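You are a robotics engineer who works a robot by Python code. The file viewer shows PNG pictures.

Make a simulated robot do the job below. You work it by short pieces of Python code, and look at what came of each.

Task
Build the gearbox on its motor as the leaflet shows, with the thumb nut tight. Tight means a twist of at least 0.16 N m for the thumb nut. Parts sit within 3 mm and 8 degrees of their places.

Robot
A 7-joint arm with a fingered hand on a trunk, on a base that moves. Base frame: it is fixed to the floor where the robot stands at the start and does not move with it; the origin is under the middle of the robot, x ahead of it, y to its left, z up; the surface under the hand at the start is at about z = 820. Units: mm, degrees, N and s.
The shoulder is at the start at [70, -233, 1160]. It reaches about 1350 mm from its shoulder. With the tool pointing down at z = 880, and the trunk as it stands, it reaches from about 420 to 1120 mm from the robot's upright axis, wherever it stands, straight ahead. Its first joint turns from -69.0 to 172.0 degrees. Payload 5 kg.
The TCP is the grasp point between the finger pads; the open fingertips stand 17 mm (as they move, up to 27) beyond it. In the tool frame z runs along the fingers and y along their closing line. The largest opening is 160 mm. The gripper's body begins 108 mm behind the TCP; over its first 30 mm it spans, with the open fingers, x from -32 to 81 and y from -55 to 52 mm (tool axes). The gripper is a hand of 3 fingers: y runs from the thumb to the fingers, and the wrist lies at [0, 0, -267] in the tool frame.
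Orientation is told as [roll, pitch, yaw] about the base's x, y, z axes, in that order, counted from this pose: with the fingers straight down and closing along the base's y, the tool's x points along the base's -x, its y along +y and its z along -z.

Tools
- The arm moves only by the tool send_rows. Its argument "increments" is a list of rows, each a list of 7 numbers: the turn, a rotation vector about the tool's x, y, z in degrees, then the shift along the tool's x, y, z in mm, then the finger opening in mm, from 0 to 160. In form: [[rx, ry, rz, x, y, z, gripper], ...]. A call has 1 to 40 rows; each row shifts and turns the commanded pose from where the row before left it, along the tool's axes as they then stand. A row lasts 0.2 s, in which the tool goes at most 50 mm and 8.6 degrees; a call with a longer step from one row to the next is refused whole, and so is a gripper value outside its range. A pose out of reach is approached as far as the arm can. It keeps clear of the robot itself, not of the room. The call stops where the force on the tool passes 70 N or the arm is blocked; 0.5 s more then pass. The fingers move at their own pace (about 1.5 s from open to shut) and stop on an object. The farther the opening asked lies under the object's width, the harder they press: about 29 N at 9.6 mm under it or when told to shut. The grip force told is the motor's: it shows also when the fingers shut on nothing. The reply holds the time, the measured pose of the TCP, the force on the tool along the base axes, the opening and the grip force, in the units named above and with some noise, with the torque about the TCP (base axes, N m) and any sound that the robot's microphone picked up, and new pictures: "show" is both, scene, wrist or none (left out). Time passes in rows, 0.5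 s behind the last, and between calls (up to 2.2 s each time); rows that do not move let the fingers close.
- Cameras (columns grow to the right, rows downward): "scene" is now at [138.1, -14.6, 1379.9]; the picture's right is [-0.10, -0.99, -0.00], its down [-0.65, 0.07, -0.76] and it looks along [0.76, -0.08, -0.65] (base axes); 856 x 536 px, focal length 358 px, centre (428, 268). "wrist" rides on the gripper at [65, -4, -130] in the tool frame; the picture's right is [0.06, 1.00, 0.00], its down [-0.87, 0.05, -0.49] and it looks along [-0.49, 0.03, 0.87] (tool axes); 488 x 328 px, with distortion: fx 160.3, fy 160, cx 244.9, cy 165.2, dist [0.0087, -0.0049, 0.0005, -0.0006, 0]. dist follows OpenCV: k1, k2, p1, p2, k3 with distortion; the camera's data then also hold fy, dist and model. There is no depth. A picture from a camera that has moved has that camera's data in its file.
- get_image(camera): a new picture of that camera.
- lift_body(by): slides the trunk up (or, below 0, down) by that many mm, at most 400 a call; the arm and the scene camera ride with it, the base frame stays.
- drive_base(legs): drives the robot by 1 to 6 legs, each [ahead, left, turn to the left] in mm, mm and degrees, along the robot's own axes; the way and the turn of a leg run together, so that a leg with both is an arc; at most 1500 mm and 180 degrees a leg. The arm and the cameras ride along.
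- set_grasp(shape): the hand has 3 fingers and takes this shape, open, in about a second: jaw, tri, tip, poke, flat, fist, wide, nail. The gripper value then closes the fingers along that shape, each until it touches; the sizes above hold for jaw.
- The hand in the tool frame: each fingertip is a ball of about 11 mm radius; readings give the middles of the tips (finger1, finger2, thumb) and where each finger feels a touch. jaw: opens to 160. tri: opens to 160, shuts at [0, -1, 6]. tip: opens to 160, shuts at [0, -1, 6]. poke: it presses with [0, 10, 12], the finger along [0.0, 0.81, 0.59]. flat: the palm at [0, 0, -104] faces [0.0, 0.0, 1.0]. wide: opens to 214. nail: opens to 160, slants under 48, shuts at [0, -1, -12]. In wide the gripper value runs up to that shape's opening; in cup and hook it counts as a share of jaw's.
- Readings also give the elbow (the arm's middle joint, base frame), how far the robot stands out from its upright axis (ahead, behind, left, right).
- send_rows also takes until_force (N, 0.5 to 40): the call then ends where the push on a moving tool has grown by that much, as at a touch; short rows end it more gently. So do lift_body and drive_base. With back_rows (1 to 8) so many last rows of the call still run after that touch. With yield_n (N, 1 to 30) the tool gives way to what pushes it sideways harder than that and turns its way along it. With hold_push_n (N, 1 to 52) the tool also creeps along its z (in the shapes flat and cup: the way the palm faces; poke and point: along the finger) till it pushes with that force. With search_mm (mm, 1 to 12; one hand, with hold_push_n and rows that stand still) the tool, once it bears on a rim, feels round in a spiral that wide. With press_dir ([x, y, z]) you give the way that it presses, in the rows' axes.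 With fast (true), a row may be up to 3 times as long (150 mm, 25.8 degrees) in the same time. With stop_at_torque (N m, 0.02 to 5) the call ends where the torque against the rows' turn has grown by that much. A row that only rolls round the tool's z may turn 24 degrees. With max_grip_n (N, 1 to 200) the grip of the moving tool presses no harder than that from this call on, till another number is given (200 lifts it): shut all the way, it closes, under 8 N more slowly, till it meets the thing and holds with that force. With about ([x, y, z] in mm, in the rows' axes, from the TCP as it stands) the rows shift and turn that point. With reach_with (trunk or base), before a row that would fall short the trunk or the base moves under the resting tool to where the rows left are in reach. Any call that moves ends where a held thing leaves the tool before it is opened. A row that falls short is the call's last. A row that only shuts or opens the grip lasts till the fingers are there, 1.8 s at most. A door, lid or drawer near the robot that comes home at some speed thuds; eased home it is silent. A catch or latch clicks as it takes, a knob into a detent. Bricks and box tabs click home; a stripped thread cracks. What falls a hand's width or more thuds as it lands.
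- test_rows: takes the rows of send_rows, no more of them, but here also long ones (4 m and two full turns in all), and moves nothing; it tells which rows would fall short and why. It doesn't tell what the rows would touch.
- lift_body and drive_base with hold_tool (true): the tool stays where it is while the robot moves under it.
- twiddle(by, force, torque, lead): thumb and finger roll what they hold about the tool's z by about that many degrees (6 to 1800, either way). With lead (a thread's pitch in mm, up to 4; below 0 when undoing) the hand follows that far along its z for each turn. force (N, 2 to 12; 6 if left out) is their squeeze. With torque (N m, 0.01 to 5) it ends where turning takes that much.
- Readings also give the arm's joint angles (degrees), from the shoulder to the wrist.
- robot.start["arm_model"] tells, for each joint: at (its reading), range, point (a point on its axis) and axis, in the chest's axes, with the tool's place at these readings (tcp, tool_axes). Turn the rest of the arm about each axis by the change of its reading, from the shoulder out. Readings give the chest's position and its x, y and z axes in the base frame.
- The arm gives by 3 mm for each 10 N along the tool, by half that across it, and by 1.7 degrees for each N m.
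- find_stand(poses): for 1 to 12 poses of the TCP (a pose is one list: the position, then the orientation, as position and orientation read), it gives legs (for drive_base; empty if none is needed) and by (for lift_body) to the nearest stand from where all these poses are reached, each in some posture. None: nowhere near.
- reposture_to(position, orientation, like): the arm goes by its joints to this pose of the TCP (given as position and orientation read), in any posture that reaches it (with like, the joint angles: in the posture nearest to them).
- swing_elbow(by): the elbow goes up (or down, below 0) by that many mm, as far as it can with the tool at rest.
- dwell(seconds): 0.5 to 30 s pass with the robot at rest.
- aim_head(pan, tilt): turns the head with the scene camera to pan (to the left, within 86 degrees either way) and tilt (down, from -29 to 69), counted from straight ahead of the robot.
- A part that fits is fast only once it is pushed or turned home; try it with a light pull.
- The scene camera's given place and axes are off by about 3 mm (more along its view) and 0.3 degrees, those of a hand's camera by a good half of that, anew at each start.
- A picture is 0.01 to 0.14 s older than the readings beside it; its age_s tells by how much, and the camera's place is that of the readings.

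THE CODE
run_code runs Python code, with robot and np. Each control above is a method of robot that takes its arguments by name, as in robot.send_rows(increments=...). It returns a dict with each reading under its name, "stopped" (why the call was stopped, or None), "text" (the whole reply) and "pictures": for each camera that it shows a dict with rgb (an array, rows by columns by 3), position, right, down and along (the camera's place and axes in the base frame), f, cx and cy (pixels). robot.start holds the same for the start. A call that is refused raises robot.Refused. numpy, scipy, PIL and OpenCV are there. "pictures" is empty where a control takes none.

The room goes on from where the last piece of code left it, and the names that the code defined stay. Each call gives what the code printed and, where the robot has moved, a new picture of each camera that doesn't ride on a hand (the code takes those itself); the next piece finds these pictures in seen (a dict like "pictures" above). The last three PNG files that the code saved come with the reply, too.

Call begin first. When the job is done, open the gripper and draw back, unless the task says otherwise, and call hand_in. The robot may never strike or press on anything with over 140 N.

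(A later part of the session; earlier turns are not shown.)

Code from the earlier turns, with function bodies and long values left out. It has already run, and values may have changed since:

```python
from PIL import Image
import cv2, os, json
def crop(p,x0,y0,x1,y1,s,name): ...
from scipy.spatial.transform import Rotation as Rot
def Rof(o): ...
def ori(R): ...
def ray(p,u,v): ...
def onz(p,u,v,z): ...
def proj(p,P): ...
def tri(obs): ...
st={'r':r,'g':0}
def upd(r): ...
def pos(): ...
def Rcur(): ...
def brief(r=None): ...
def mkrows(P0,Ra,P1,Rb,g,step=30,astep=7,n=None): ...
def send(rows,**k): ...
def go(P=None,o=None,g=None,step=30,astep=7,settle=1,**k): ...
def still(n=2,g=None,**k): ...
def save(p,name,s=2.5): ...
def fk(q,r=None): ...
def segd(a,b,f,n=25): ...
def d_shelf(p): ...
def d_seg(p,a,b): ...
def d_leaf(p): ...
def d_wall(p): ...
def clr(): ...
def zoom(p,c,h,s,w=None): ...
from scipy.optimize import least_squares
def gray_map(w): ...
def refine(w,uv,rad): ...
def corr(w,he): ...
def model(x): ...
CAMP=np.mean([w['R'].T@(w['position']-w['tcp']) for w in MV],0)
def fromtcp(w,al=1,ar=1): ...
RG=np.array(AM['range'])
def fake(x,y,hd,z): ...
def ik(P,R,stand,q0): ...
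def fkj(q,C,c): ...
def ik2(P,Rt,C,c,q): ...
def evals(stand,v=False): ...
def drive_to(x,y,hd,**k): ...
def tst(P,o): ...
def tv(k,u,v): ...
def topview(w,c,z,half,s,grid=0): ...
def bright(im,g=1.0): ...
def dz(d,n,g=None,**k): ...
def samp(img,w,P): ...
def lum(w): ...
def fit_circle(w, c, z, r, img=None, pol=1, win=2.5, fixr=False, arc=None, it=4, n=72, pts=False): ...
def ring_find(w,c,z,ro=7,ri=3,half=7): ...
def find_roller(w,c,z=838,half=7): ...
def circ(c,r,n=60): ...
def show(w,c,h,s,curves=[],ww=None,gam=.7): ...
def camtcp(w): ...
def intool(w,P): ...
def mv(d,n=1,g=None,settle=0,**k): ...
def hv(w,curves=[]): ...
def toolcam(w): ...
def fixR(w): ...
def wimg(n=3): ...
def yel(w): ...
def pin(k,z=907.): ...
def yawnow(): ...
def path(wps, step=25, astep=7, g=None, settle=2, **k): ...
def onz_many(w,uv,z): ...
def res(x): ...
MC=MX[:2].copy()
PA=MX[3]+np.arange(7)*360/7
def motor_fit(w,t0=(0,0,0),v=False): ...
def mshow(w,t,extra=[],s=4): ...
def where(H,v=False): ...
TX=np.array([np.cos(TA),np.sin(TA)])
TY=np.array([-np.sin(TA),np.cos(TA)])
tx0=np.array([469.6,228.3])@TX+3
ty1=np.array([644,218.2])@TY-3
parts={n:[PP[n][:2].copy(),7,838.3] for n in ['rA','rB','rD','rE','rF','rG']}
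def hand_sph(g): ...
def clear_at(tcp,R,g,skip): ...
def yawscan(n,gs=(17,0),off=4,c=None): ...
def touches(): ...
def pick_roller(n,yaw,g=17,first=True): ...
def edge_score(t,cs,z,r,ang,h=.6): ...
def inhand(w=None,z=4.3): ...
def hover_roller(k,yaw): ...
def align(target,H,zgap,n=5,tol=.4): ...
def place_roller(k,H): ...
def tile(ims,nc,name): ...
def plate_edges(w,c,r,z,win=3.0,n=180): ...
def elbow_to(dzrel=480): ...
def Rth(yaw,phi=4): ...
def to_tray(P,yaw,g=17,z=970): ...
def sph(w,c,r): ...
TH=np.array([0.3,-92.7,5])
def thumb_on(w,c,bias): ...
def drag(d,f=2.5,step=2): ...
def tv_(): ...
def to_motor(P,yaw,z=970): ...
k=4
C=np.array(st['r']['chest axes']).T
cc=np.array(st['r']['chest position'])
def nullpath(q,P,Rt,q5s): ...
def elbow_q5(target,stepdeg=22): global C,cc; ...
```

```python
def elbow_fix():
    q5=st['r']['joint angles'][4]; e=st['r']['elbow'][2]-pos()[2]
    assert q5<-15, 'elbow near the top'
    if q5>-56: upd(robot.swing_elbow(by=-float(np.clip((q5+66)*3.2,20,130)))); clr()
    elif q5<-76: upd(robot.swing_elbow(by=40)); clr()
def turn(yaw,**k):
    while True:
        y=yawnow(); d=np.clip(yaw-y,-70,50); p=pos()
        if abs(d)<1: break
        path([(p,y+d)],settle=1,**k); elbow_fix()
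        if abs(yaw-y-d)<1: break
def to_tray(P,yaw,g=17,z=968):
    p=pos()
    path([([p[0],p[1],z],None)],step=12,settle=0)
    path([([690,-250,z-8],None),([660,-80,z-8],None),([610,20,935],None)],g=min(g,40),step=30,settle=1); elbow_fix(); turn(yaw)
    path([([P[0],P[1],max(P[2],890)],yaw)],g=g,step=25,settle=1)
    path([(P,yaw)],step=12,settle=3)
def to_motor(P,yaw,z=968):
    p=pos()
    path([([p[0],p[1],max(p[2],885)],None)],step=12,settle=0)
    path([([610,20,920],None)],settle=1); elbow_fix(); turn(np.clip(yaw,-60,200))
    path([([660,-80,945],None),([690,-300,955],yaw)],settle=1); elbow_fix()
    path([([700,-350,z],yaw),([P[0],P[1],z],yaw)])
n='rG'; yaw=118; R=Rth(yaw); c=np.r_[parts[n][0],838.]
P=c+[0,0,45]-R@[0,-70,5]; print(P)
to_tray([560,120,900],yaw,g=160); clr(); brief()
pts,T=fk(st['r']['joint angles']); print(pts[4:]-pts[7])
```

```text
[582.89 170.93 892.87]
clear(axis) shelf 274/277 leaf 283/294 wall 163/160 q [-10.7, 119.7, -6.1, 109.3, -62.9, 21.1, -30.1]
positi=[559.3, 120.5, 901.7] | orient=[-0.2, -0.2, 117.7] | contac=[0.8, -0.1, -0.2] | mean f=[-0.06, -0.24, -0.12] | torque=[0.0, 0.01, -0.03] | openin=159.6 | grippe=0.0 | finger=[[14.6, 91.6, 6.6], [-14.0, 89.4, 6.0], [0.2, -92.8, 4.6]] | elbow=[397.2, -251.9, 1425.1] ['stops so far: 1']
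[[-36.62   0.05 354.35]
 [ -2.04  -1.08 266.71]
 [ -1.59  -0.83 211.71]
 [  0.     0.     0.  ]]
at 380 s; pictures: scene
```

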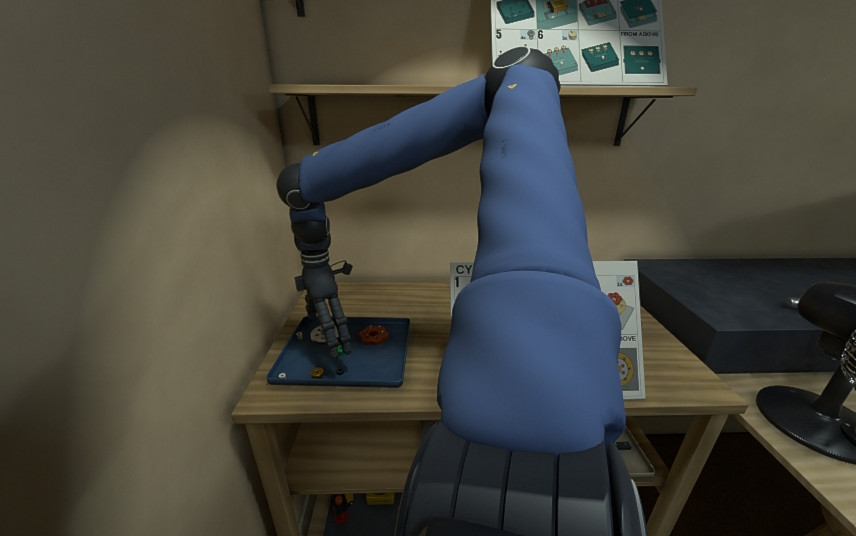

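```python
P2=P-[0,8,0]; go(P2,R,step=10,settle=3); brief(); clr()
w=wimg(4); o,i=find_roller(w,c); print(o,intool(w,o[0])); t=toolcam(w)
tile([show(w,o[0],45,7,[circ(o[0],7,30)]),show(t,TH,22,14,[sph(t,TH,11.5)])],2,'a.png')
if abs(o[1]-7)<.4 and o[2]<.2:
    thumb_on(w,o[0],-0.3*TY); clr(); still(4,hold_push_n=3); brief(); tile([tv_()],1,'b.png')
```

```text
positi=[582.6, 162.6, 891.9] | orient=[3.8, 0.4, 118.2] | contac=[0.0, 0.2, 0.1] | mean f=[-0.03, 0.55, -0.35] | torque=[0.01, 0.02, 0.03] | openin=159.6 | grippe=0.1 | finger=[[14.6, 91.6, 6.6], [-14.0, 89.4, 6.0], [0.2, -92.8, 4.6]] | elbow=[408.6, -178.2, 1433.4] ['stops so far: 1']
clear(axis) shelf 258/264 leaf 309/348 wall 102/102 q [-23.7, 123.6, 1.7, 101.2, -61.3, 27.7, -31.5]
(array([645.42, 205.16, 838.  ]), np.float64(7.077559501403829), np.float64(0.0950291178431244), np.float64(1.0)) [ -7.01 -79.86  49.82]
positi=[565.0, 160.4, 866.0] | orient=[3.8, 0.4, 118.2] | contac=[0.0, 0.5, 0.3] | mean f=[0.67, -0.12, -0.64] | torque=[0.01, -0.02, -0.01] | openin=159.6 | grippe=0.1 | finger=[[14.6, 91.6, 6.6], [-14.0, 89.4, 6.0], [0.2, -92.8, 4.6]] | elbow=[413.2, -183.9, 1419.2] ['stops so far: 1']
positi=[565.7, 159.9, 858.8] | orient=[3.6, 0.4, 118.3] | contac=[1.2, -0.9, 0.9] | mean f=[0.68, 0.47, 0.9] | torque=[0.04, -0.05, 0.01] | openin=159.2 | grippe=0.0 | finger=[[14.6, 91.6, 6.6], [-14.0, 89.4, 6.0], [0.2, -92.8, 4.6]] | elbow=[417.1, -182.1, 1419.8] ['touch: [-, -, [-0.1, -94.2, 15.7]]', 'stops so far: 1']
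ball centre [647.06 203.28 847.99]
clear(axis) shelf 273/293 leaf 287/343 wall 109/109 q [-24.9, 121.9, 1.9, 104.0, -59.7, 24.3, -29.2]
positi=[565.4, 159.5, 858.8] | orient=[3.4, 0.4, 118.3] | contac=[-0.7, 0.2, 2.4] | mean f=[-0.2, 0.07, 1.53] | torque=[0.1, -0.21, 0.03] | openin=159.5 | grippe=0.1 | finger=[[14.6, 91.6, 6.6], [-14.0, 89.4, 6.0], [0.2, -92.8, 4.6]] | elbow=[416.9, -184.5, 1416.8] ['touch: [-, -, [0.1, -93.0, 14.7]]', 'stops so far: 1']
at 389 s; pictures: scene, a.png, b.png
```

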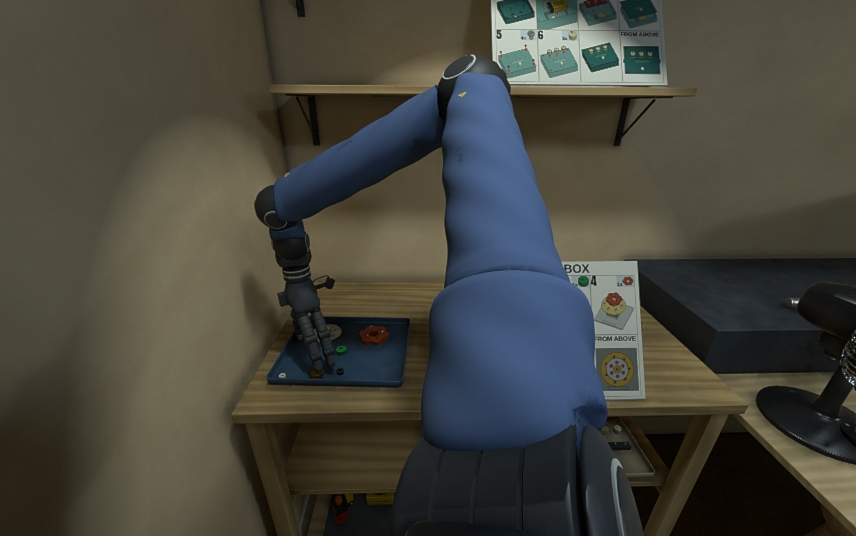

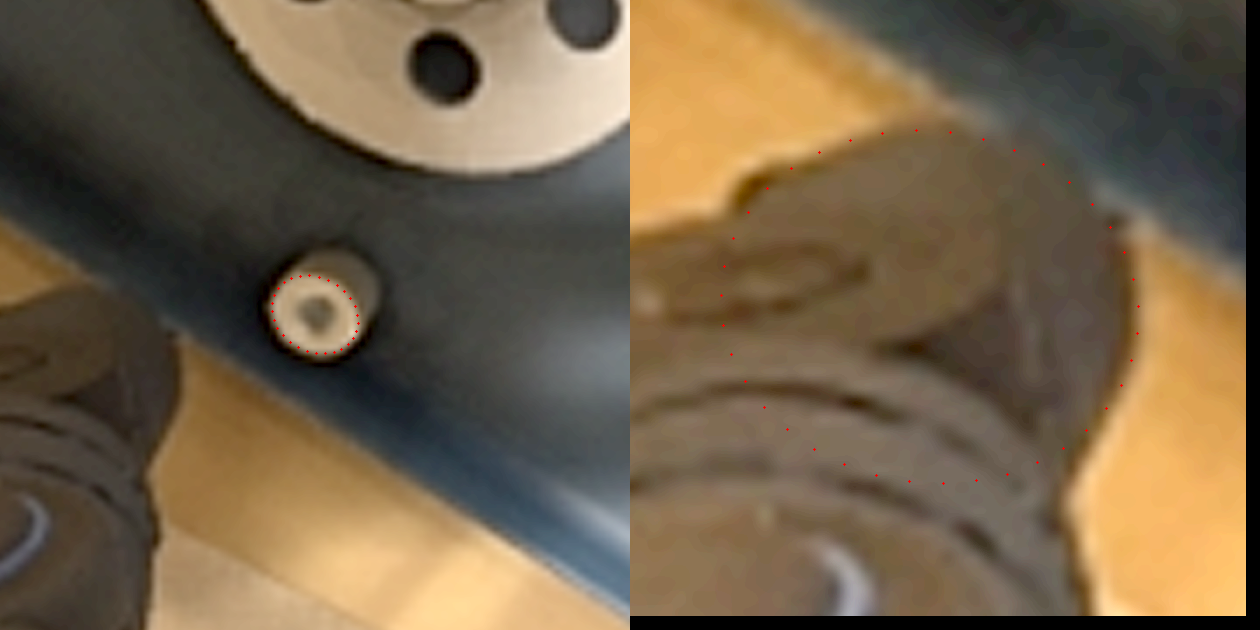

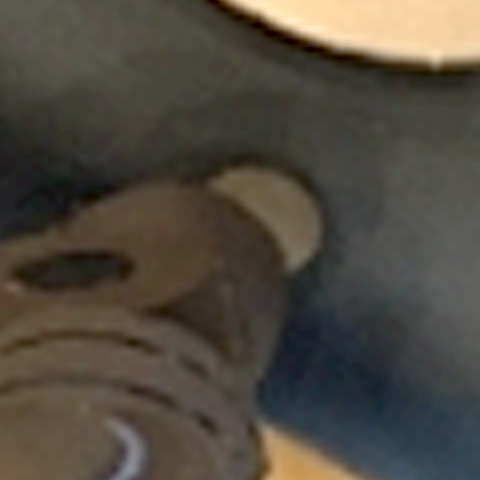

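```python
import re
def touchpt(j=2):
    l=[x for x in st['r']['text'].split('\n') if x.startswith('touch')]
    if not l: return None
    v=eval(re.sub(r'-(?=[,\]])','None',l[0].split(':',1)[1])); return None if v[j] is None else np.array(v[j])
def drag_to(dest,f=4,seg=10):
    ims=[]; still(4,hold_push_n=f)
    while True:
        tp=pos()+Rcur()@TH; d=np.array(dest)-tp[:2]; L=np.linalg.norm(d)
        if L<4: break
        d=d*min(1,seg/L); r=mv([d[0],d[1],0],8,settle=1,hold_push_n=f); tq=touchpt(); print(pos()+Rcur()@TH,r['contact_force'],tq); ims.append(tv_()[::2,::2])
        if tq is None or np.linalg.norm(tq[:2]-TH[:2])>3.5: print('slipping'); break
    tp=pos()+Rcur()@TH
    mv([0,0,10],5); mv(np.r_[(Rcur()@[0,-14,0])[:2],28],4,settle=2)
    w=wimg(4); o,i=find_roller(w,tp,half=12); print(o)
    tile(ims+[show(w,o[0],30,4,[circ(o[0],7,30)])],4,'a.png'); return o
o=drag_to([592,177]); parts[n][0]=o[0][:2]; yawscan(n); clr()
```

```text
[640.35 200.14 847.66] [0.2, 0.1, 4.6] [ -0.5 -93.1  14.6]
[631.07 194.8  847.87] [0.3, 1.3, 4.3] [  0.4 -92.   13.7]
[620.75 191.39 846.61] [0.3, 0.0, 5.1] [ -0.3 -91.2  14.5]
[612.35 187.59 847.41] [-0.1, 0.9, 3.8] [  0.2 -90.9  15.3]
[604.93 182.58 847.05] [0.7, -0.3, 3.1] [ -0.3 -94.4  14.1]
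[595.42 177.97 847.29] [-0.4, -0.5, 4.4] [ -1.  -91.9  14.3]
(array([598.77, 180.29, 838.  ]), np.float64(7.037646831689948), np.float64(0.10463461669268748), np.float64(1.0))
rG -90:-2out -80:-2out -70:-1out -60:0out -50:-1rim -40:-2rim -30:-2rim -20:-1rim -10:1rim 0:-1rim 10:-2rim 20:-2rim 30:-2out 40:-3out 50:-3out 60:-3out 70:-2out 80:-1out 90:2out 100:5out 110:9out 120:7out 130:5out 140:4out 150:2out 160:0out 170:-1out 180:-2out 190:-2out
clear(axis) shelf 287/299 leaf 301/318 wall 132/132 q [-16.7, 121.6, -0.8, 110.1, -63.0, 24.7, -27.0]
at 405 s; pictures: scene, a.png
```

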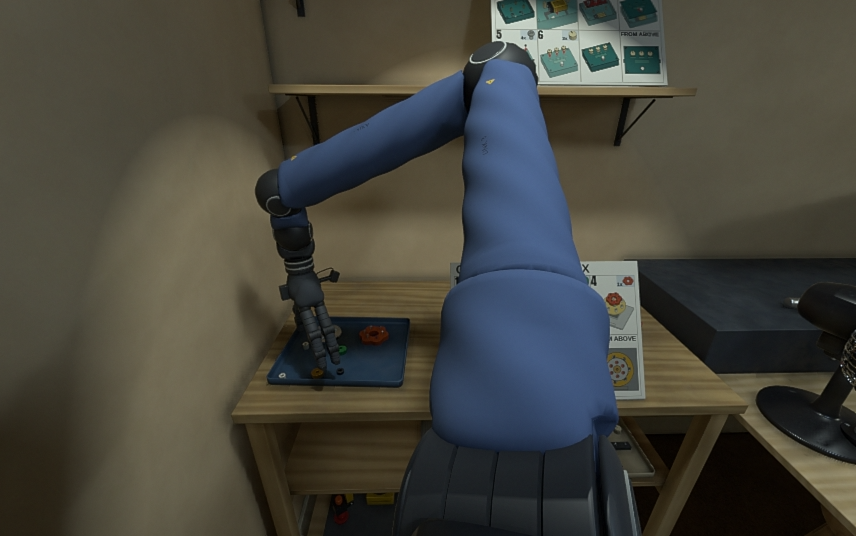

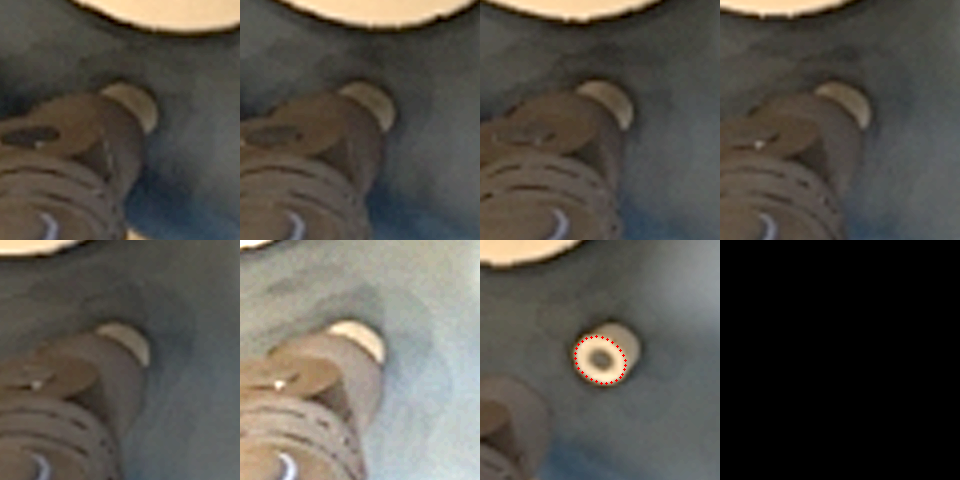

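```python
path([([500,100,905],118)]); turn(170)
n='rE'; yaw=170; R=Rth(yaw); c=np.r_[parts[n][0],838.]
P=c+[0,0,45]-R@[0,-76,5]; print(P)
go(P,R,step=10,settle=3); brief(); clr()
w=wimg(4); o,i=find_roller(w,c); print(o,intool(w,o[0])); t=toolcam(w)
tile([show(w,o[0],45,7,[circ(o[0],7,30)]),show(t,TH,22,14,[sph(t,TH,11.5)])],2,'b.png')
if abs(o[1]-7)<.4 and o[2]<.2:
    thumb_on(w,o[0],0.3*TX); clr(); still(4,hold_push_n=3); brief(); tq=touchpt()
    if tq is not None and np.linalg.norm(tq[:2]-TH[:2])<3:
        o=drag_to([528,178]); parts[n][0]=o[0][:2]; yawscan(n); clr()
```

```text
[469.86 139.82 893.29]
positi=[470.0, 138.6, 894.6] | orient=[4.0, 0.0, 170.1] | contac=[-0.2, 0.8, -0.2] | mean f=[0.03, -0.11, -0.13] | torque=[-0.02, -0.01, -0.01] | openin=159.1 | grippe=0.2 | finger=[[14.6, 91.6, 6.6], [-14.0, 89.4, 6.0], [-0.7, -92.0, 4.5]] | elbow=[384.9, -207.0, 1464.5] ['stops so far: 1']
clear(axis) shelf 323/356 leaf 327/312 wall 138/138 q [-15.4, 125.5, -2.5, 118.8, -59.4, 21.2, -70.4]
(array([483.4 , 213.99, 838.  ]), np.float64(7.003357989409875), np.float64(0.09022059413536798), np.float64(1.0)) [  1.68 -79.92  50.96]
positi=[468.8, 124.4, 866.5] | orient=[3.9, 0.0, 170.0] | contac=[-0.1, 0.8, 0.4] | mean f=[0.33, 0.53, 0.15] | torque=[0.0, 0.0, 0.02] | openin=159.1 | grippe=0.0 | finger=[[14.6, 91.6, 6.6], [-14.0, 89.4, 6.0], [-0.7, -92.0, 4.5]] | elbow=[394.0, -217.8, 1448.9] ['stops so far: 1']
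positi=[469.3, 123.8, 859.7] | orient=[3.6, 0.0, 170.1] | contac=[-0.1, 0.4, 0.9] | mean f=[-0.01, 0.31, 0.94] | torque=[0.09, 0.0, -0.04] | openin=159.9 | grippe=0.0 | finger=[[14.6, 91.6, 6.6], [-14.0, 89.4, 6.0], [-0.2, -91.7, 4.9]] | elbow=[393.7, -214.3, 1445.7] ['touch: [-, -, [0.5, -92.9, 15.4]]', 'stops so far: 1']
ball centre [485.45 214.58 848.89]
clear(axis) shelf 314/367 leaf 296/296 wall 152/152 q [-15.9, 123.1, -4.7, 119.8, -58.3, 17.6, -70.9]
positi=[469.0, 123.3, 858.4] | orient=[3.6, 0.0, 170.1] | contac=[-0.1, -0.8, 2.5] | mean f=[-0.36, 0.12, 1.98] | torque=[0.13, 0.0, -0.05] | openin=159.4 | grippe=0.0 | finger=[[14.6, 91.6, 6.6], [-14.0, 89.4, 6.0], [-0.9, -92.1, 3.2]] | elbow=[393.7, -214.3, 1445.7] ['touch: [-, -, [1.6, -94.0, 15.5]]', 'stops so far: 1']
[493.98 208.76 847.57] [-0.5, 1.1, 4.2] [  0.7 -93.2  13.6]
[499.78 202.68 848.13] [-0.5, 0.2, 4.0] [ -1.8 -94.3  13.5]
[508.34 195.62 843.21] [-0.1, 0.2, -0.7] None
slipping
(array([502.68, 208.86, 838.  ]), np.float64(10.553707572857368), np.float64(0.5612946634794929), np.float64(0.3611111111111111))
rE -90:-6rim -80:-5rim -70:-6rim -60:-7rim -50:-8rim -40:-8rim -30:-8rim -20:-7rim -10:-6rim 0:-6rim 10:-8rim 20:-8rim 30:-8rim 40:-8rim 50:-6rim 60:-6rim 70:-5rim 80:-5rim 90:-5rim 100:-6rim 110:-6rim 120:-6rim 130:-5rim 140:-5rim 150:-7rim 160:-8rim 170:-9rim 180:-8rim 190:-7rim
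clear(axis) shelf 312/333 leaf 310/293 wall 152/152 q [-13.1, 124.4, -6.1, 116.8, -59.9, 21.4, -74.4]
at 428 s; pictures: scene, b.png, a.png
```

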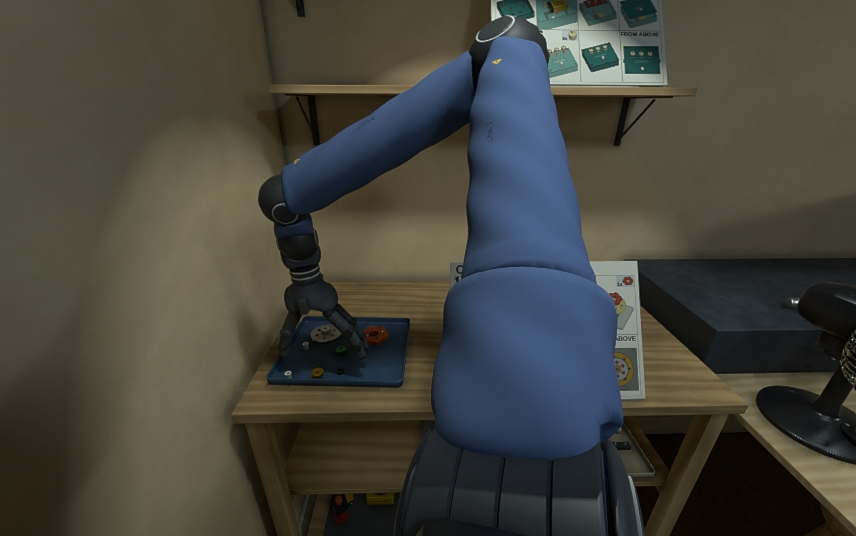

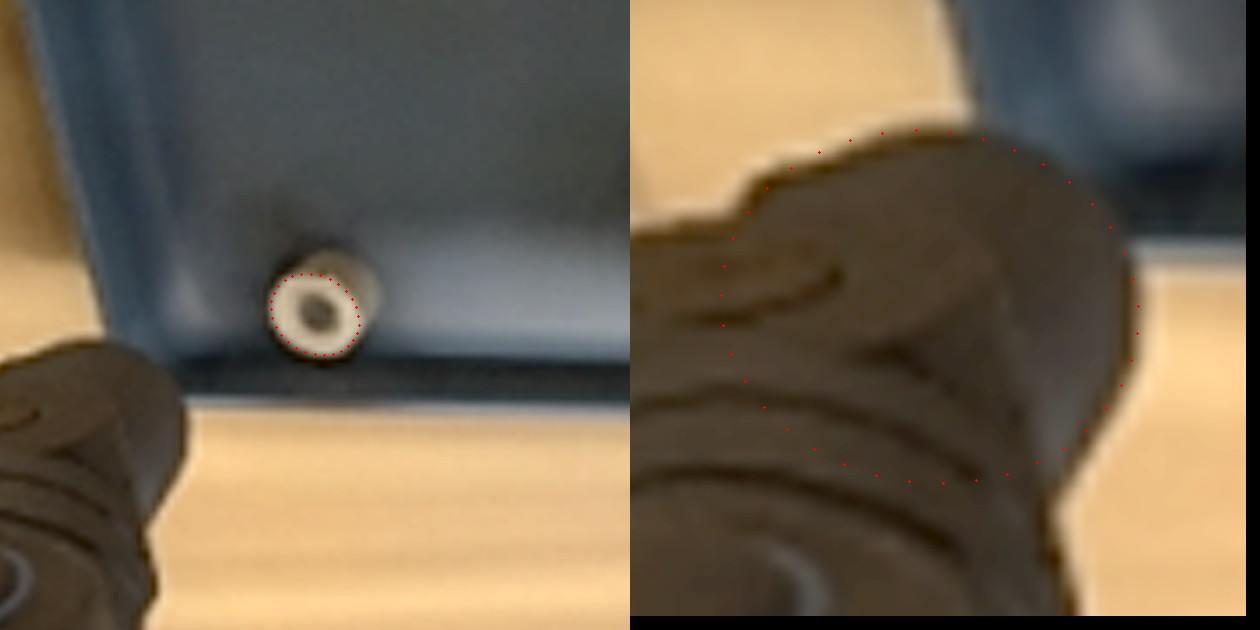

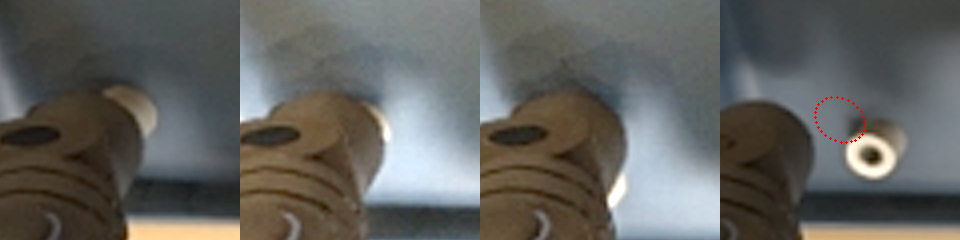

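```python
w=wimg(4); o,i=find_roller(w,[488,200,838],half=12); print(o); parts[n][0]=o[0][:2]; yawscan(n); print(o[0][:2]@TX-tx0,ty1-o[0][:2]@TY)
Image.fromarray(show(w,o[0],45,7,[circ(o[0],7,30),circ(o[0]-[0,0,14],7,30)])).save('a.png')
```

```text
(array([490.33, 204.19, 838.  ]), np.float64(6.917780895206493), np.float64(0.10293006250454084), np.float64(1.0))
rE -90:-12rim -80:-12rim -70:-11rim -60:-11rim -50:-8rim -40:-5rim -30:-5rim -20:-4rim -10:-5rim 0:-8rim 10:-10rim 20:-11rim 30:-11rim 40:-11rim 50:-11rim 60:-11rim 70:-11rim 80:-10rim 90:-11rim 100:-11rim 110:-11rim 120:-11rim 130:-11rim 140:-11rim 150:-10rim 160:-8rim 170:-5rim 180:-3rim 190:-2rim
21.42710114995822 36.17533599544009
at 428 s; pictures: a.png
```

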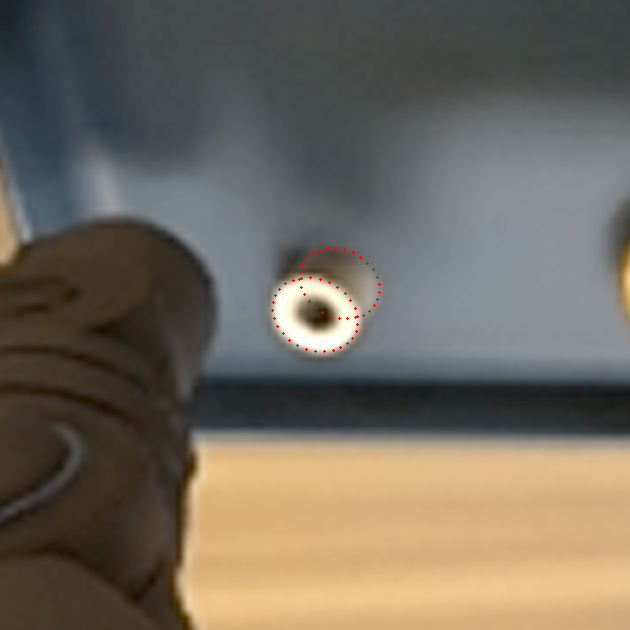

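```python
for it in range(3):
    dirv=np.array([0.72,-0.69])
    thumb_on(w,o[0],-0.8*dirv); still(3,hold_push_n=3); tq=touchpt(); print(tq)
    assert tq is not None and np.linalg.norm(tq[:2]-TH[:2])<3.5
    r=mv([*(dirv*12),0],12,settle=1,hold_push_n=3); print(touchpt()); a=tv_()
    tp=pos()+Rcur()@TH
    mv([0,0,10],5); mv(np.r_[(Rcur()@[0,-14,0])[:2],28],4,settle=2)
    w=wimg(4); o,i=find_roller(w,tp,half=14); print(o); assert abs(o[1]-7)<.4 and o[2]<.2
    parts[n][0]=o[0][:2]; u,v=o[0][:2]@TX-tx0,ty1-o[0][:2]@TY; print(u,v)
    if u>33 and v>44: break
yawscan(n); tile([a,show(w,o[0],30,8,[circ(o[0],7,30)])],2,'a.png')
```

```text
positi=[472.2, 113.0, 867.8] | orient=[3.9, 0.0, 170.1] | contac=[-0.1, 0.1, 0.7] | mean f=[0.35, -0.11, 0.05] | torque=[0.03, 0.01, -0.01] | openin=159.8 | grippe=0.1 | finger=[[14.6, 91.6, 6.6], [-14.0, 89.4, 6.0], [0.4, -91.8, 4.8]] | elbow=[388.6, -228.1, 1449.7] ['stops so far: 1']
positi=[473.5, 111.7, 858.0] | orient=[3.8, 0.0, 170.1] | contac=[-0.2, 0.5, 0.8] | mean f=[-0.05, 0.24, 1.03] | torque=[0.1, -0.05, 0.02] | openin=159.8 | grippe=0.0 | finger=[[14.6, 91.6, 6.6], [-14.0, 89.4, 6.0], [0.4, -91.8, 4.8]] | elbow=[393.3, -226.8, 1442.4] ['touch: [-, -, [0.3, -94.8, 15.2]]', 'stops so far: 1']
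ball centre [489.64 202.44 846.87]
[ -0.4 -94.   14.6]
[  0.5 -92.8  14.6]
(array([498.1 , 193.63, 838.  ]), np.float64(6.890644939237836), np.float64(0.10329829969173954), np.float64(1.0))
30.83140351181686 45.31245387476787
positi=[482.1, 104.2, 868.5] | orient=[3.9, 0.0, 170.1] | contac=[0.0, 0.4, -1.0] | mean f=[-0.18, 0.3, -0.11] | torque=[0.01, 0.0, -0.02] | openin=159.4 | grippe=0.0 | finger=[[14.6, 91.6, 6.6], [-14.0, 89.4, 6.0], [0.4, -91.8, 4.8]] | elbow=[389.1, -235.6, 1445.6] ['stops so far: 1']
positi=[482.6, 105.0, 859.6] | orient=[3.6, 0.0, 170.1] | contac=[0.0, -0.5, 2.7] | mean f=[0.18, -0.01, 1.42] | torque=[0.16, -0.05, -0.02] | openin=159.9 | grippe=0.0 | finger=[[14.6, 91.6, 6.6], [-14.0, 89.4, 6.0], [0.4, -91.8, 4.8]] | elbow=[393.1, -236.1, 1442.2] ['touch: [-, -, [-0.2, -92.5, 15.6]]', 'stops so far: 1']
ball centre [498.75 195.78 848.79]
[ -0.7 -93.4  15.3]
[  0.5 -93.2  14.9]
(array([505.48, 184.09, 838.  ]), np.float64(6.966047625706701), np.float64(0.10376926791574848), np.float64(1.0))
39.68504823090433 53.50688421979646
rE -90:0rim -80:1rim -70:3rim -60:4rim -50:5nut -40:3nut -30:1nut -20:1nut -10:2nut 0:5nut 10:4rim 20:1rim 30:-1rim 40:-2rim 50:-3rim 60:-3rim 70:-2rim 80:-1rim 90:-2rim 100:-3rim 110:-3rim 120:-3rim 130:-1rim 140:1rim 150:3nut 160:4nut 170:1nut 180:1nut 190:1nut
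at 453 s; pictures: scene, a.png
```

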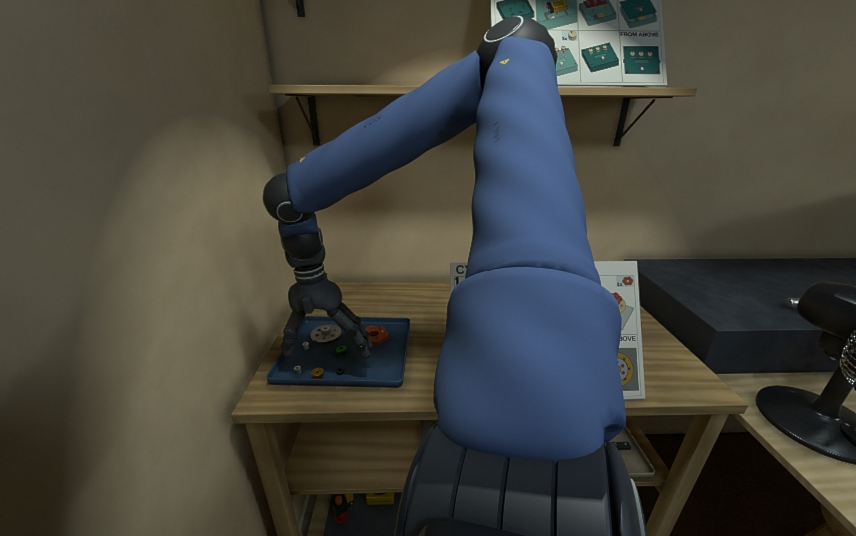

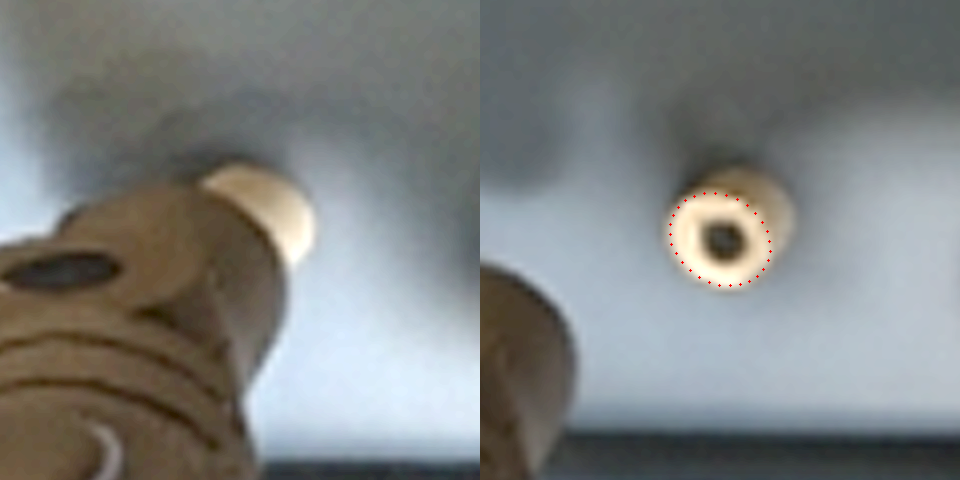

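```python
go(pos()+[0,0,5],[0,0,170],g=17,settle=8); path([([500,160,895],157)],g=17,step=15); elbow_fix()
pick_roller('rE',157,first=False); assert touches()==3; del parts['rE']; os.replace('a.png','b.png')
k=3; c=hover_roller(k,PA[k]-90+35)
```

```text
clear(axis) shelf 301/341 leaf 309/357 wall 104/97 q [-23.4, 123.6, 3.0, 112.5, -56.5, 19.4, -59.0]
roller (array([505.08, 184.35, 838.  ]), np.float64(7.09561539115039), np.float64(0.11131593951071705), np.float64(0.9444444444444444)) [-0.34  4.23 27.49]
positi=[508.6, 189.5, 843.6] | orient=[0.3, -0.2, 157.2] | contac=[-0.5, -0.5, -0.6] | torque=[0.0, -0.01, 0.0] | openin=16.9 | grippe=0.0 | finger=[[14.7, 19.0, 6.2], [-14.4, 19.8, 5.9], [0.1, -20.7, 5.4]] | elbow=[412.6, -176.2, 1425.4] | stoppe=stopped in row 8: the force on the tool changed by as much as was asked; the commanded pose now lies on the row's line, as far along as the tool got ['stops so far: 1', "stopped in row 8: the force on the tool changed by as much as was asked; the commanded pose now lies on the row's line, as far along as the tool got"]
positi=[507.9, 190.7, 842.6] | orient=[0.1, -0.1, 157.0] | contac=[0.3, 1.0, 5.2] | mean f=[0.8, 0.31, 4.02] | torque=[0.11, -0.04, 0.02] | openin=17.7 | grippe=0.1 | finger=[[14.7, 19.0, 6.2], [-14.4, 19.8, 5.9], [0.3, -20.5, 4.9]] | elbow=[413.9, -176.5, 1425.5] ['touch: [-, -, [1.7, -22.8, 19.2]]', 'stops so far: 1']
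before closing (array([1.46, 4.8 , 4.3 ]), np.float64(7.0259932313312365), np.float64(0.19482237382377177), np.float64(1.0))
positi=[508.2, 191.2, 842.7] | orient=[0.2, -0.1, 157.1] | contac=[-0.2, 0.6, 5.0] | mean f=[1.04, 1.11, 5.0] | torque=[0.04, 0.02, 0.0] | openin=0.2 | grippe=3.0 | finger=[[15.4, 9.2, 5.9], [-15.8, 9.1, 6.5], [-0.2, -12.9, 4.7]] | elbow=[415.9, -173.8, 1425.2] ['touch: [[6.4, 7.3, 5.5], [-8.7, 6.2, 10.0], [0.9, -9.8, 12.9]]', 'stops so far: 1']
positi=[508.4, 189.9, 853.5] | orient=[0.3, -0.1, 157.1] | contac=[-0.5, 0.7, 0.0] | mean f=[0.36, 0.06, 0.06] | torque=[0.01, 0.03, 0.0] | openin=0.1 | grippe=3.0 | finger=[[14.5, 9.8, 6.4], [-15.8, 9.2, 6.7], [-0.2, -12.9, 4.7]] | elbow=[412.8, -174.6, 1433.0] ['touch: [[5.9, 7.3, 6.6], [-6.9, 5.5, 5.9], [1.2, -2.0, 5.0]]', 'stops so far: 1']
in hand [0.7 4. ] top [0.5 4.2] bottom [0.4 3.2]
in hand [0.7 4. ]
clear(axis) shelf 119/119 leaf 269/188 wall 662/662 q [28.5, 131.6, -71.8, 84.9, -56.9, 38.2, -71.8]
positi=[672.7, -442.2, 932.5] | orient=[0.3, -0.2, 106.2] | contac=[-0.4, 0.2, 0.5] | mean f=[-0.41, -0.02, -0.21] | torque=[0.01, -0.02, 0.03] | openin=0.1 | grippe=3.1 | finger=[[14.7, 9.1, 6.0], [-15.8, 9.2, 6.7], [0.1, -11.4, 3.5]] | elbow=[250.4, -452.8, 1454.5] ['touch: [[5.8, 6.8, 6.6], [-6.9, 5.6, 5.7], [1.0, -1.7, 5.0]]', 'stops so far: 1']
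in hand [0.5 3.6] top [0.3 3.8] bottom [0.1 2.9]
motor_fit [ 0.12 -0.39 -0.36] 112 res 0.10
at 479 s; pictures: scene, b.png, a.png
```

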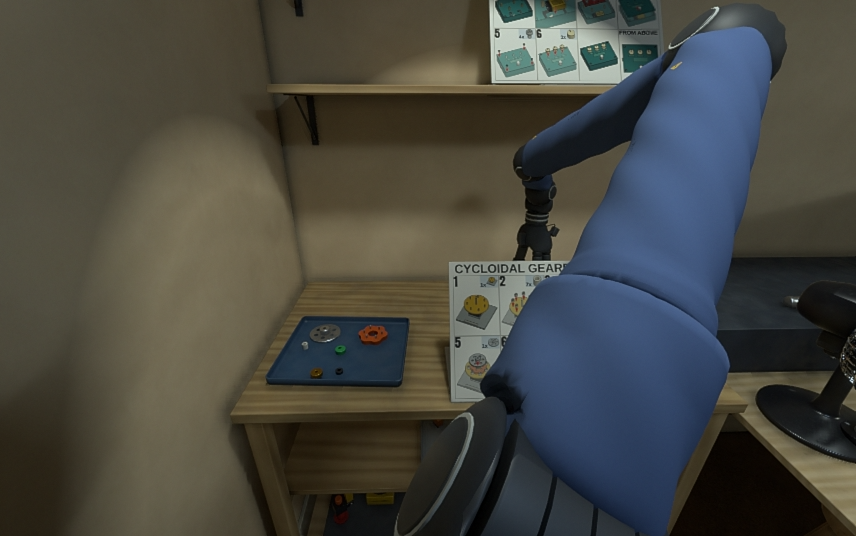

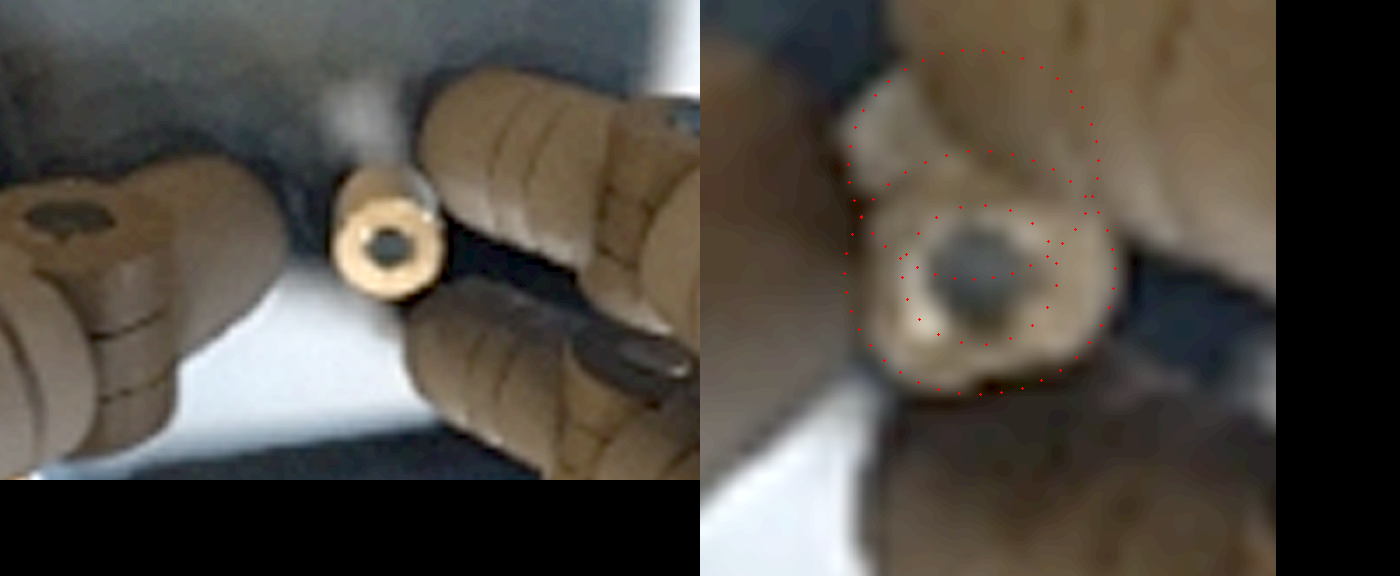

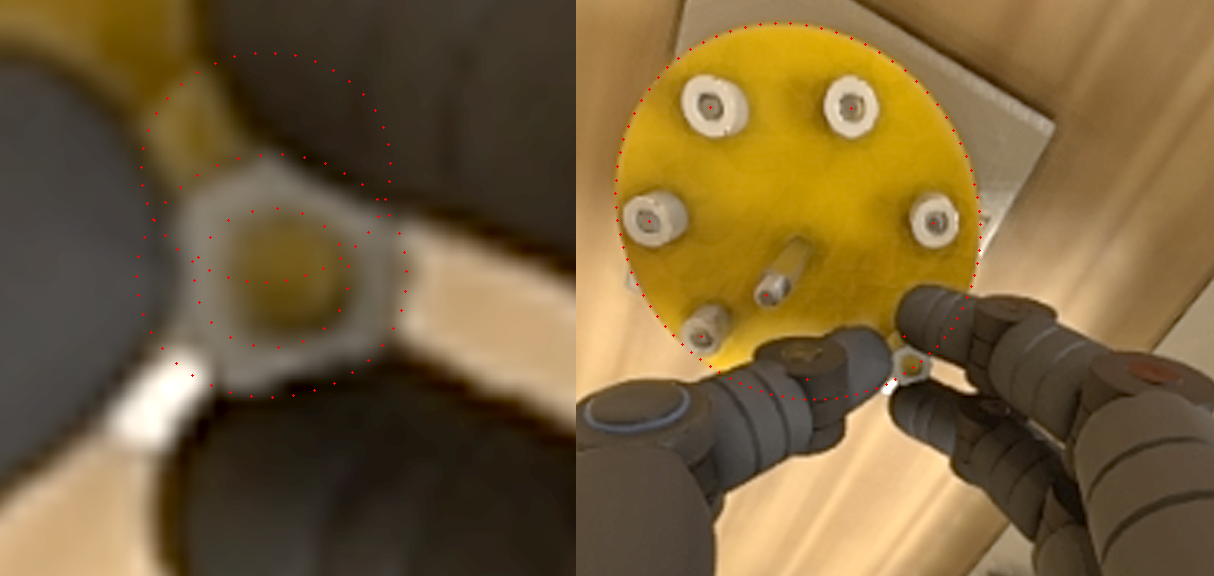

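```python
ok=place_roller(k,[.4,3.6,18.3]); clr()
if ok:
    pick_roller('rG',112); assert touches()==3; del parts['rG']
    k=2; c=hover_roller(k,PA[k]-90+33)
```

```text
err [ 1.38 -0.92 -3.95]
  err [ 0.14  0.68 -0.63]
  err [-0.04  0.03  0.19]
positi=[673.5, -443.0, 921.8] | orient=[0.5, -0.2, 106.1] | contac=[0.7, 0.0, 0.8] | mean f=[-0.04, 0.04, 0.31] | torque=[0.02, 0.01, 0.03] | openin=0.1 | grippe=3.3 | finger=[[14.7, 9.1, 6.0], [-15.0, 8.6, 6.1], [0.1, -11.4, 3.5]] | elbow=[252.5, -450.9, 1449.2] ['touch: [[6.5, 6.5, 6.2], [-7.2, 6.5, 6.2], [0.3, -2.1, 5.1]]', 'stops so far: 1']
off [-0.37 -0.34  8.62]
positi=[673.7, -444.2, 917.6] | orient=[0.5, -0.2, 106.1] | contac=[1.7, 1.1, 0.5] | torque=[0.01, 0.02, -0.03] | openin=0.1 | grippe=2.8 | finger=[[14.7, 9.1, 6.0], [-15.0, 8.6, 6.1], [0.1, -11.4, 3.5]] | elbow=[253.5, -452.0, 1441.9] ['touch: [[5.7, 6.4, 6.0], [-6.6, 6.5, 5.9], [0.2, -2.2, 5.8]]', 'stops so far: 1']
positi=[674.0, -443.1, 956.3] | orient=[0.3, -0.2, 106.2] | contac=[-0.7, 0.1, 0.2] | mean f=[-0.01, -0.2, -0.07] | torque=[-0.02, 0.01, -0.01] | openin=36.7 | grippe=0.0 | finger=[[14.6, 28.6, 5.4], [-14.8, 27.7, 6.0], [0.0, -30.3, 4.7]] | elbow=[246.4, -447.8, 1465.3] ['stops so far: 1']
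placed, off [-0.32  0.18  0.  ] (np.float64(6.821058055292169), np.float64(0.09846996265606212), np.float64(0.6111111111111112))
clear(axis) shelf 129/129 leaf 260/188 wall 663/663 q [28.9, 130.7, -72.5, 84.9, -56.6, 37.7, -72.2]
clear(axis) shelf 262/276 leaf 286/361 wall 97/93 q [-27.6, 121.0, 5.5, 99.9, -59.9, 21.9, -24.8]
roller (array([598.64, 180.69, 838.  ]), np.float64(6.9015506102333966), np.float64(0.11844231372234226), np.float64(0.9583333333333334)) [ 0.66  5.58 24.51]
positi=[602.7, 180.6, 842.4] | orient=[-0.2, 0.0, 111.9] | contac=[0.0, -0.4, -0.3] | torque=[0.0, 0.0, 0.01] | openin=18.8 | grippe=0.0 | finger=[[15.6, 19.3, 5.6], [-15.2, 18.2, 5.7], [0.0, -19.3, 4.3]] | elbow=[429.4, -177.2, 1397.0] | stoppe=stopped in row 10: the force on the tool changed by as much as was asked; the commanded pose now lies on the row's line, as far along as the tool got ['stops so far: 1', "stopped in row 10: the force on the tool changed by as much as was asked; the commanded pose now lies on the row's line, as far along as the tool got"]
positi=[602.3, 181.1, 842.4] | orient=[-0.3, 0.0, 111.9] | contac=[-0.9, 0.8, 4.6] | mean f=[0.01, 0.16, 4.67] | torque=[-0.01, 0.05, 0.0] | openin=16.8 | grippe=0.1 | finger=[[14.3, 18.6, 5.3], [-15.1, 18.7, 5.7], [-0.2, -19.3, 4.9]] | elbow=[428.0, -171.3, 1393.8] ['touch: [[14.3, 15.4, 17.4], [-15.3, 16.6, 17.5], [0.7, -22.8, 19.0]]', 'stops so far: 1']
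before closing (array([-0.46,  4.39,  4.3 ]), np.float64(7.011109685261292), np.float64(0.10107543342846004), np.float64(0.9861111111111112))
positi=[604.2, 181.2, 841.9] | orient=[-0.4, 0.0, 111.8] | contac=[2.0, 0.4, 4.6] | mean f=[1.32, 0.26, 4.82] | torque=[0.03, -0.06, 0.03] | openin=2.9 | grippe=3.5 | finger=[[15.3, 9.3, 5.6], [-15.0, 10.4, 6.2], [-0.4, -13.0, 3.7]] | elbow=[428.0, -171.3, 1393.8] ['touch: [[5.9, 6.5, 6.0], [-9.3, 7.2, 7.5], [-0.5, -10.9, 14.0]]', 'stops so far: 1']
positi=[604.2, 182.1, 851.7] | orient=[-0.2, 0.0, 112.0] | contac=[-0.6, 0.4, 0.6] | mean f=[-0.07, -0.27, -0.47] | torque=[0.01, -0.01, -0.01] | openin=2.9 | grippe=3.3 | finger=[[15.3, 9.3, 5.6], [-15.0, 10.4, 6.2], [0.1, -11.5, 3.3]] | elbow=[424.9, -175.9, 1398.9] ['touch: [[6.1, 6.5, 5.7], [-6.9, 7.4, 5.9], [1.0, -2.8, 5.2]]', 'stops so far: 1']
in hand [0.1 4.3] top [-0.1  4.4] bottom [-0.2  3.7]
in hand [0.1 4.3]
clear(axis) shelf 114/114 leaf 274/211 wall 634/634 q [25.0, 129.2, -68.5, 82.2, -57.4, 39.2, -17.6]
positi=[698.4, -419.8, 934.8] | orient=[0.2, 0.0, 52.3] | contac=[0.6, -0.1, 0.5] | mean f=[0.23, -0.03, -0.32] | torque=[-0.02, 0.01, 0.01] | openin=2.5 | grippe=2.9 | finger=[[15.3, 9.3, 5.6], [-15.0, 10.4, 6.2], [0.1, -11.5, 3.3]] | elbow=[271.1, -431.5, 1450.1] ['touch: [[6.6, 7.5, 6.2], [-7.1, 7.2, 6.3], [1.6, -2.3, 4.6]]', 'stops so far: 1']
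in hand [0.4 4. ] top [0.5 4.1] bottom [-0.3  3.5]
motor_fit [-0.09 -0.57  0.84] 95 res 0.12
at 519 s; pictures: scene, b.png, a.png
```

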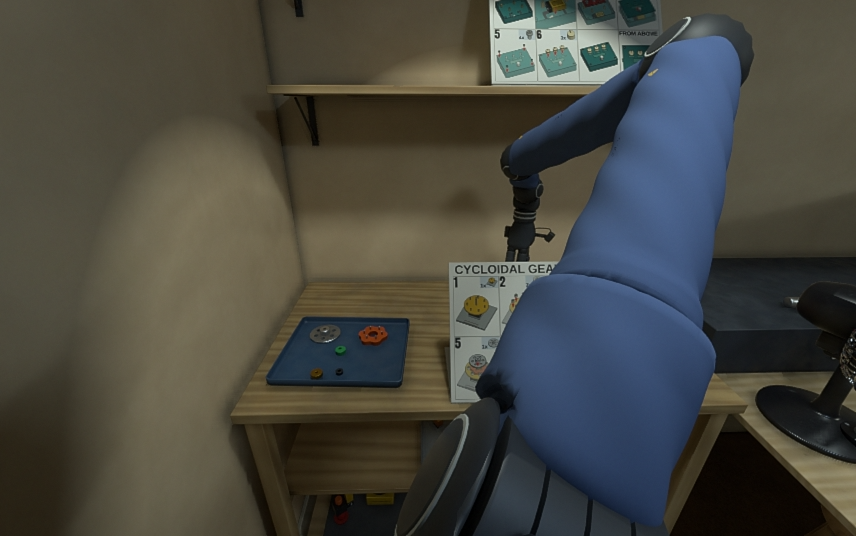

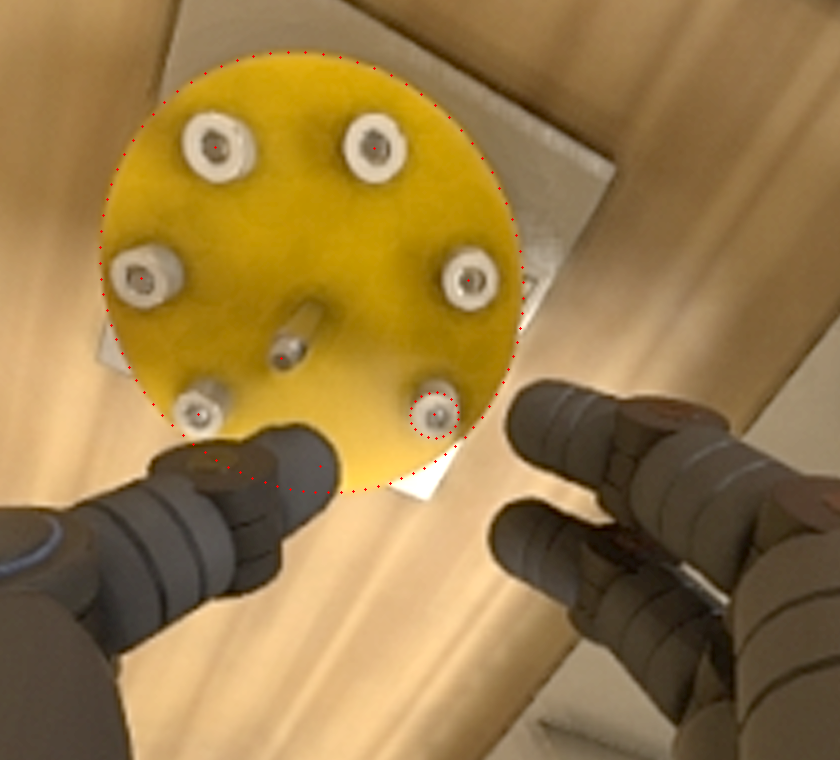

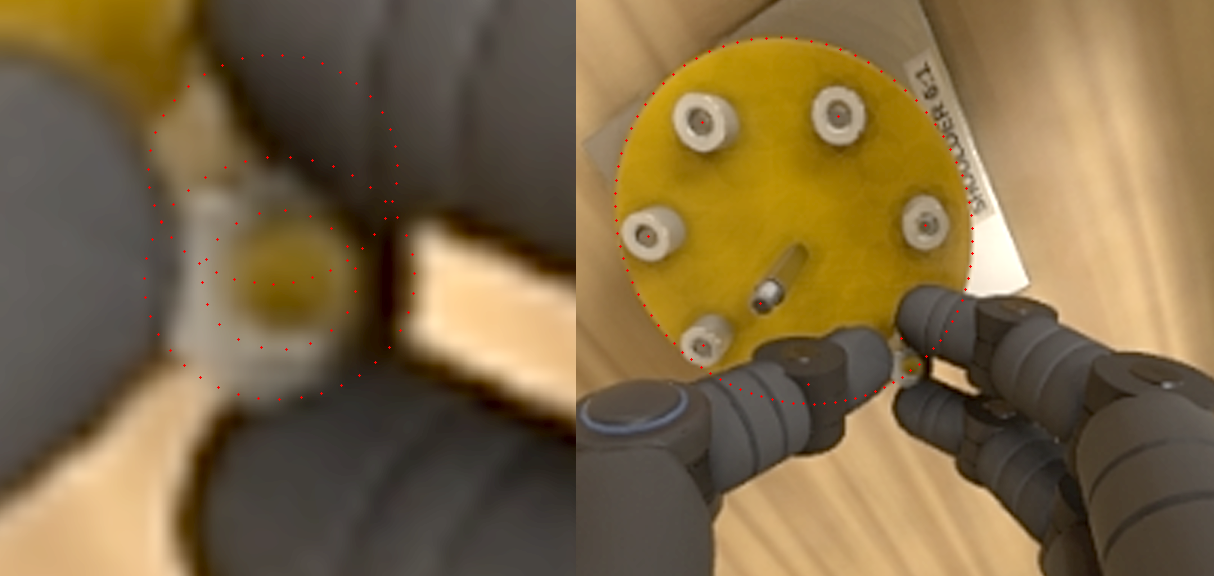

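```python
ok=place_roller(k,[.1,3.9,18.3]); clr(); assert ok
def camover(c,yaw,z,off=0):
    R=Rof([0,0,yaw]); P=np.r_[c[:2],0]-R@[CAMP[0]-off,CAMP[1],0]; P[2]=z; return P
path([([*pos()[:2],968],None)],step=12); still(6,g=160)
yaw=90; P=camover(MC,yaw,968); path([(P,yaw)],step=15); elbow_fix(); path([(camover(MC,yaw,900),yaw)],step=12,settle=1); clr()
mv([0,0,-25],8,settle=3,until_force=3); brief()
SV=[wimg(8)]; w=SV[-1]; t=motor_fit(w,v=True)
Image.fromarray(mshow(w,t,s=4)).save('a.png')
Image.fromarray(bright(topview(w,MC+t[:2],938,10,40))).save('c.png')
```

```text
err [ 1.61 -1.59 -5.46]
  err [0.01 0.34 0.55]
positi=[699.5, -421.1, 922.5] | orient=[0.1, 0.0, 52.3] | contac=[-0.6, 0.4, -0.3] | mean f=[0.23, 0.12, 0.04] | torque=[-0.01, 0.02, 0.04] | openin=2.5 | grippe=3.1 | finger=[[15.3, 9.3, 5.6], [-15.0, 10.4, 6.2], [0.1, -11.5, 3.3]] | elbow=[274.4, -436.8, 1445.1] ['touch: [[6.4, 6.7, 5.7], [-6.6, 7.3, 5.8], [0.7, -1.7, 5.1]]', 'stops so far: 1']
off [-0.21 -0.3   9.08]
positi=[700.3, -421.3, 916.2] | orient=[0.1, 0.0, 52.3] | contac=[0.6, -0.5, -0.4] | torque=[-0.02, 0.02, -0.02] | openin=2.5 | grippe=3.0 | finger=[[15.3, 9.3, 5.6], [-15.0, 10.4, 6.2], [0.1, -11.5, 3.3]] | elbow=[277.6, -435.1, 1440.0] ['touch: [[6.6, 6.9, 6.3], [-6.4, 6.8, 6.2], [1.1, -1.9, 5.5]]', 'stops so far: 1']
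positi=[700.1, -420.0, 953.6] | orient=[0.2, 0.0, 52.3] | contac=[0.1, 0.0, -0.2] | mean f=[0.37, -0.03, 0.05] | torque=[0.01, 0.02, 0.01] | openin=36.4 | grippe=0.1 | finger=[[15.2, 29.3, 7.2], [-14.8, 28.8, 5.5], [0.5, -29.0, 3.4]] | elbow=[269.2, -428.5, 1462.0] ['stops so far: 1']
placed, off [0.11 0.5  0.  ] (np.float64(7.097799005233431), np.float64(0.18215207430563174), np.float64(0.9444444444444444))
clear(axis) shelf 124/126 leaf 265/209 wall 636/636 q [25.4, 128.5, -69.3, 82.2, -56.6, 38.6, -17.2]
clear(axis) shelf 107/108 leaf 275/215 wall 610/610 q [29.4, 126.7, -64.2, 81.6, -65.6, 34.8, -57.6]
clear(axis) shelf 164/169 leaf 225/204 wall 614/614 q [32.6, 123.7, -69.3, 83.2, -61.3, 30.6, -54.5]
positi=[706.0, -392.8, 875.4] | orient=[-0.2, 0.1, 89.9] | contac=[-0.7, 0.5, -0.1] | mean f=[-0.3, 0.19, 0.13] | torque=[0.01, 0.01, -0.01] | openin=158.9 | grippe=0.0 | finger=[[15.3, 89.9, 7.0], [-14.6, 90.2, 6.9], [0.6, -92.7, 4.6]] | elbow=[286.7, -452.7, 1395.2] ['stops so far: 1']
motor_fit [ 0.47 -0.33 -0.87] 99 res 0.11
at 538 s; pictures: scene, b.png, a.png, c.png
```

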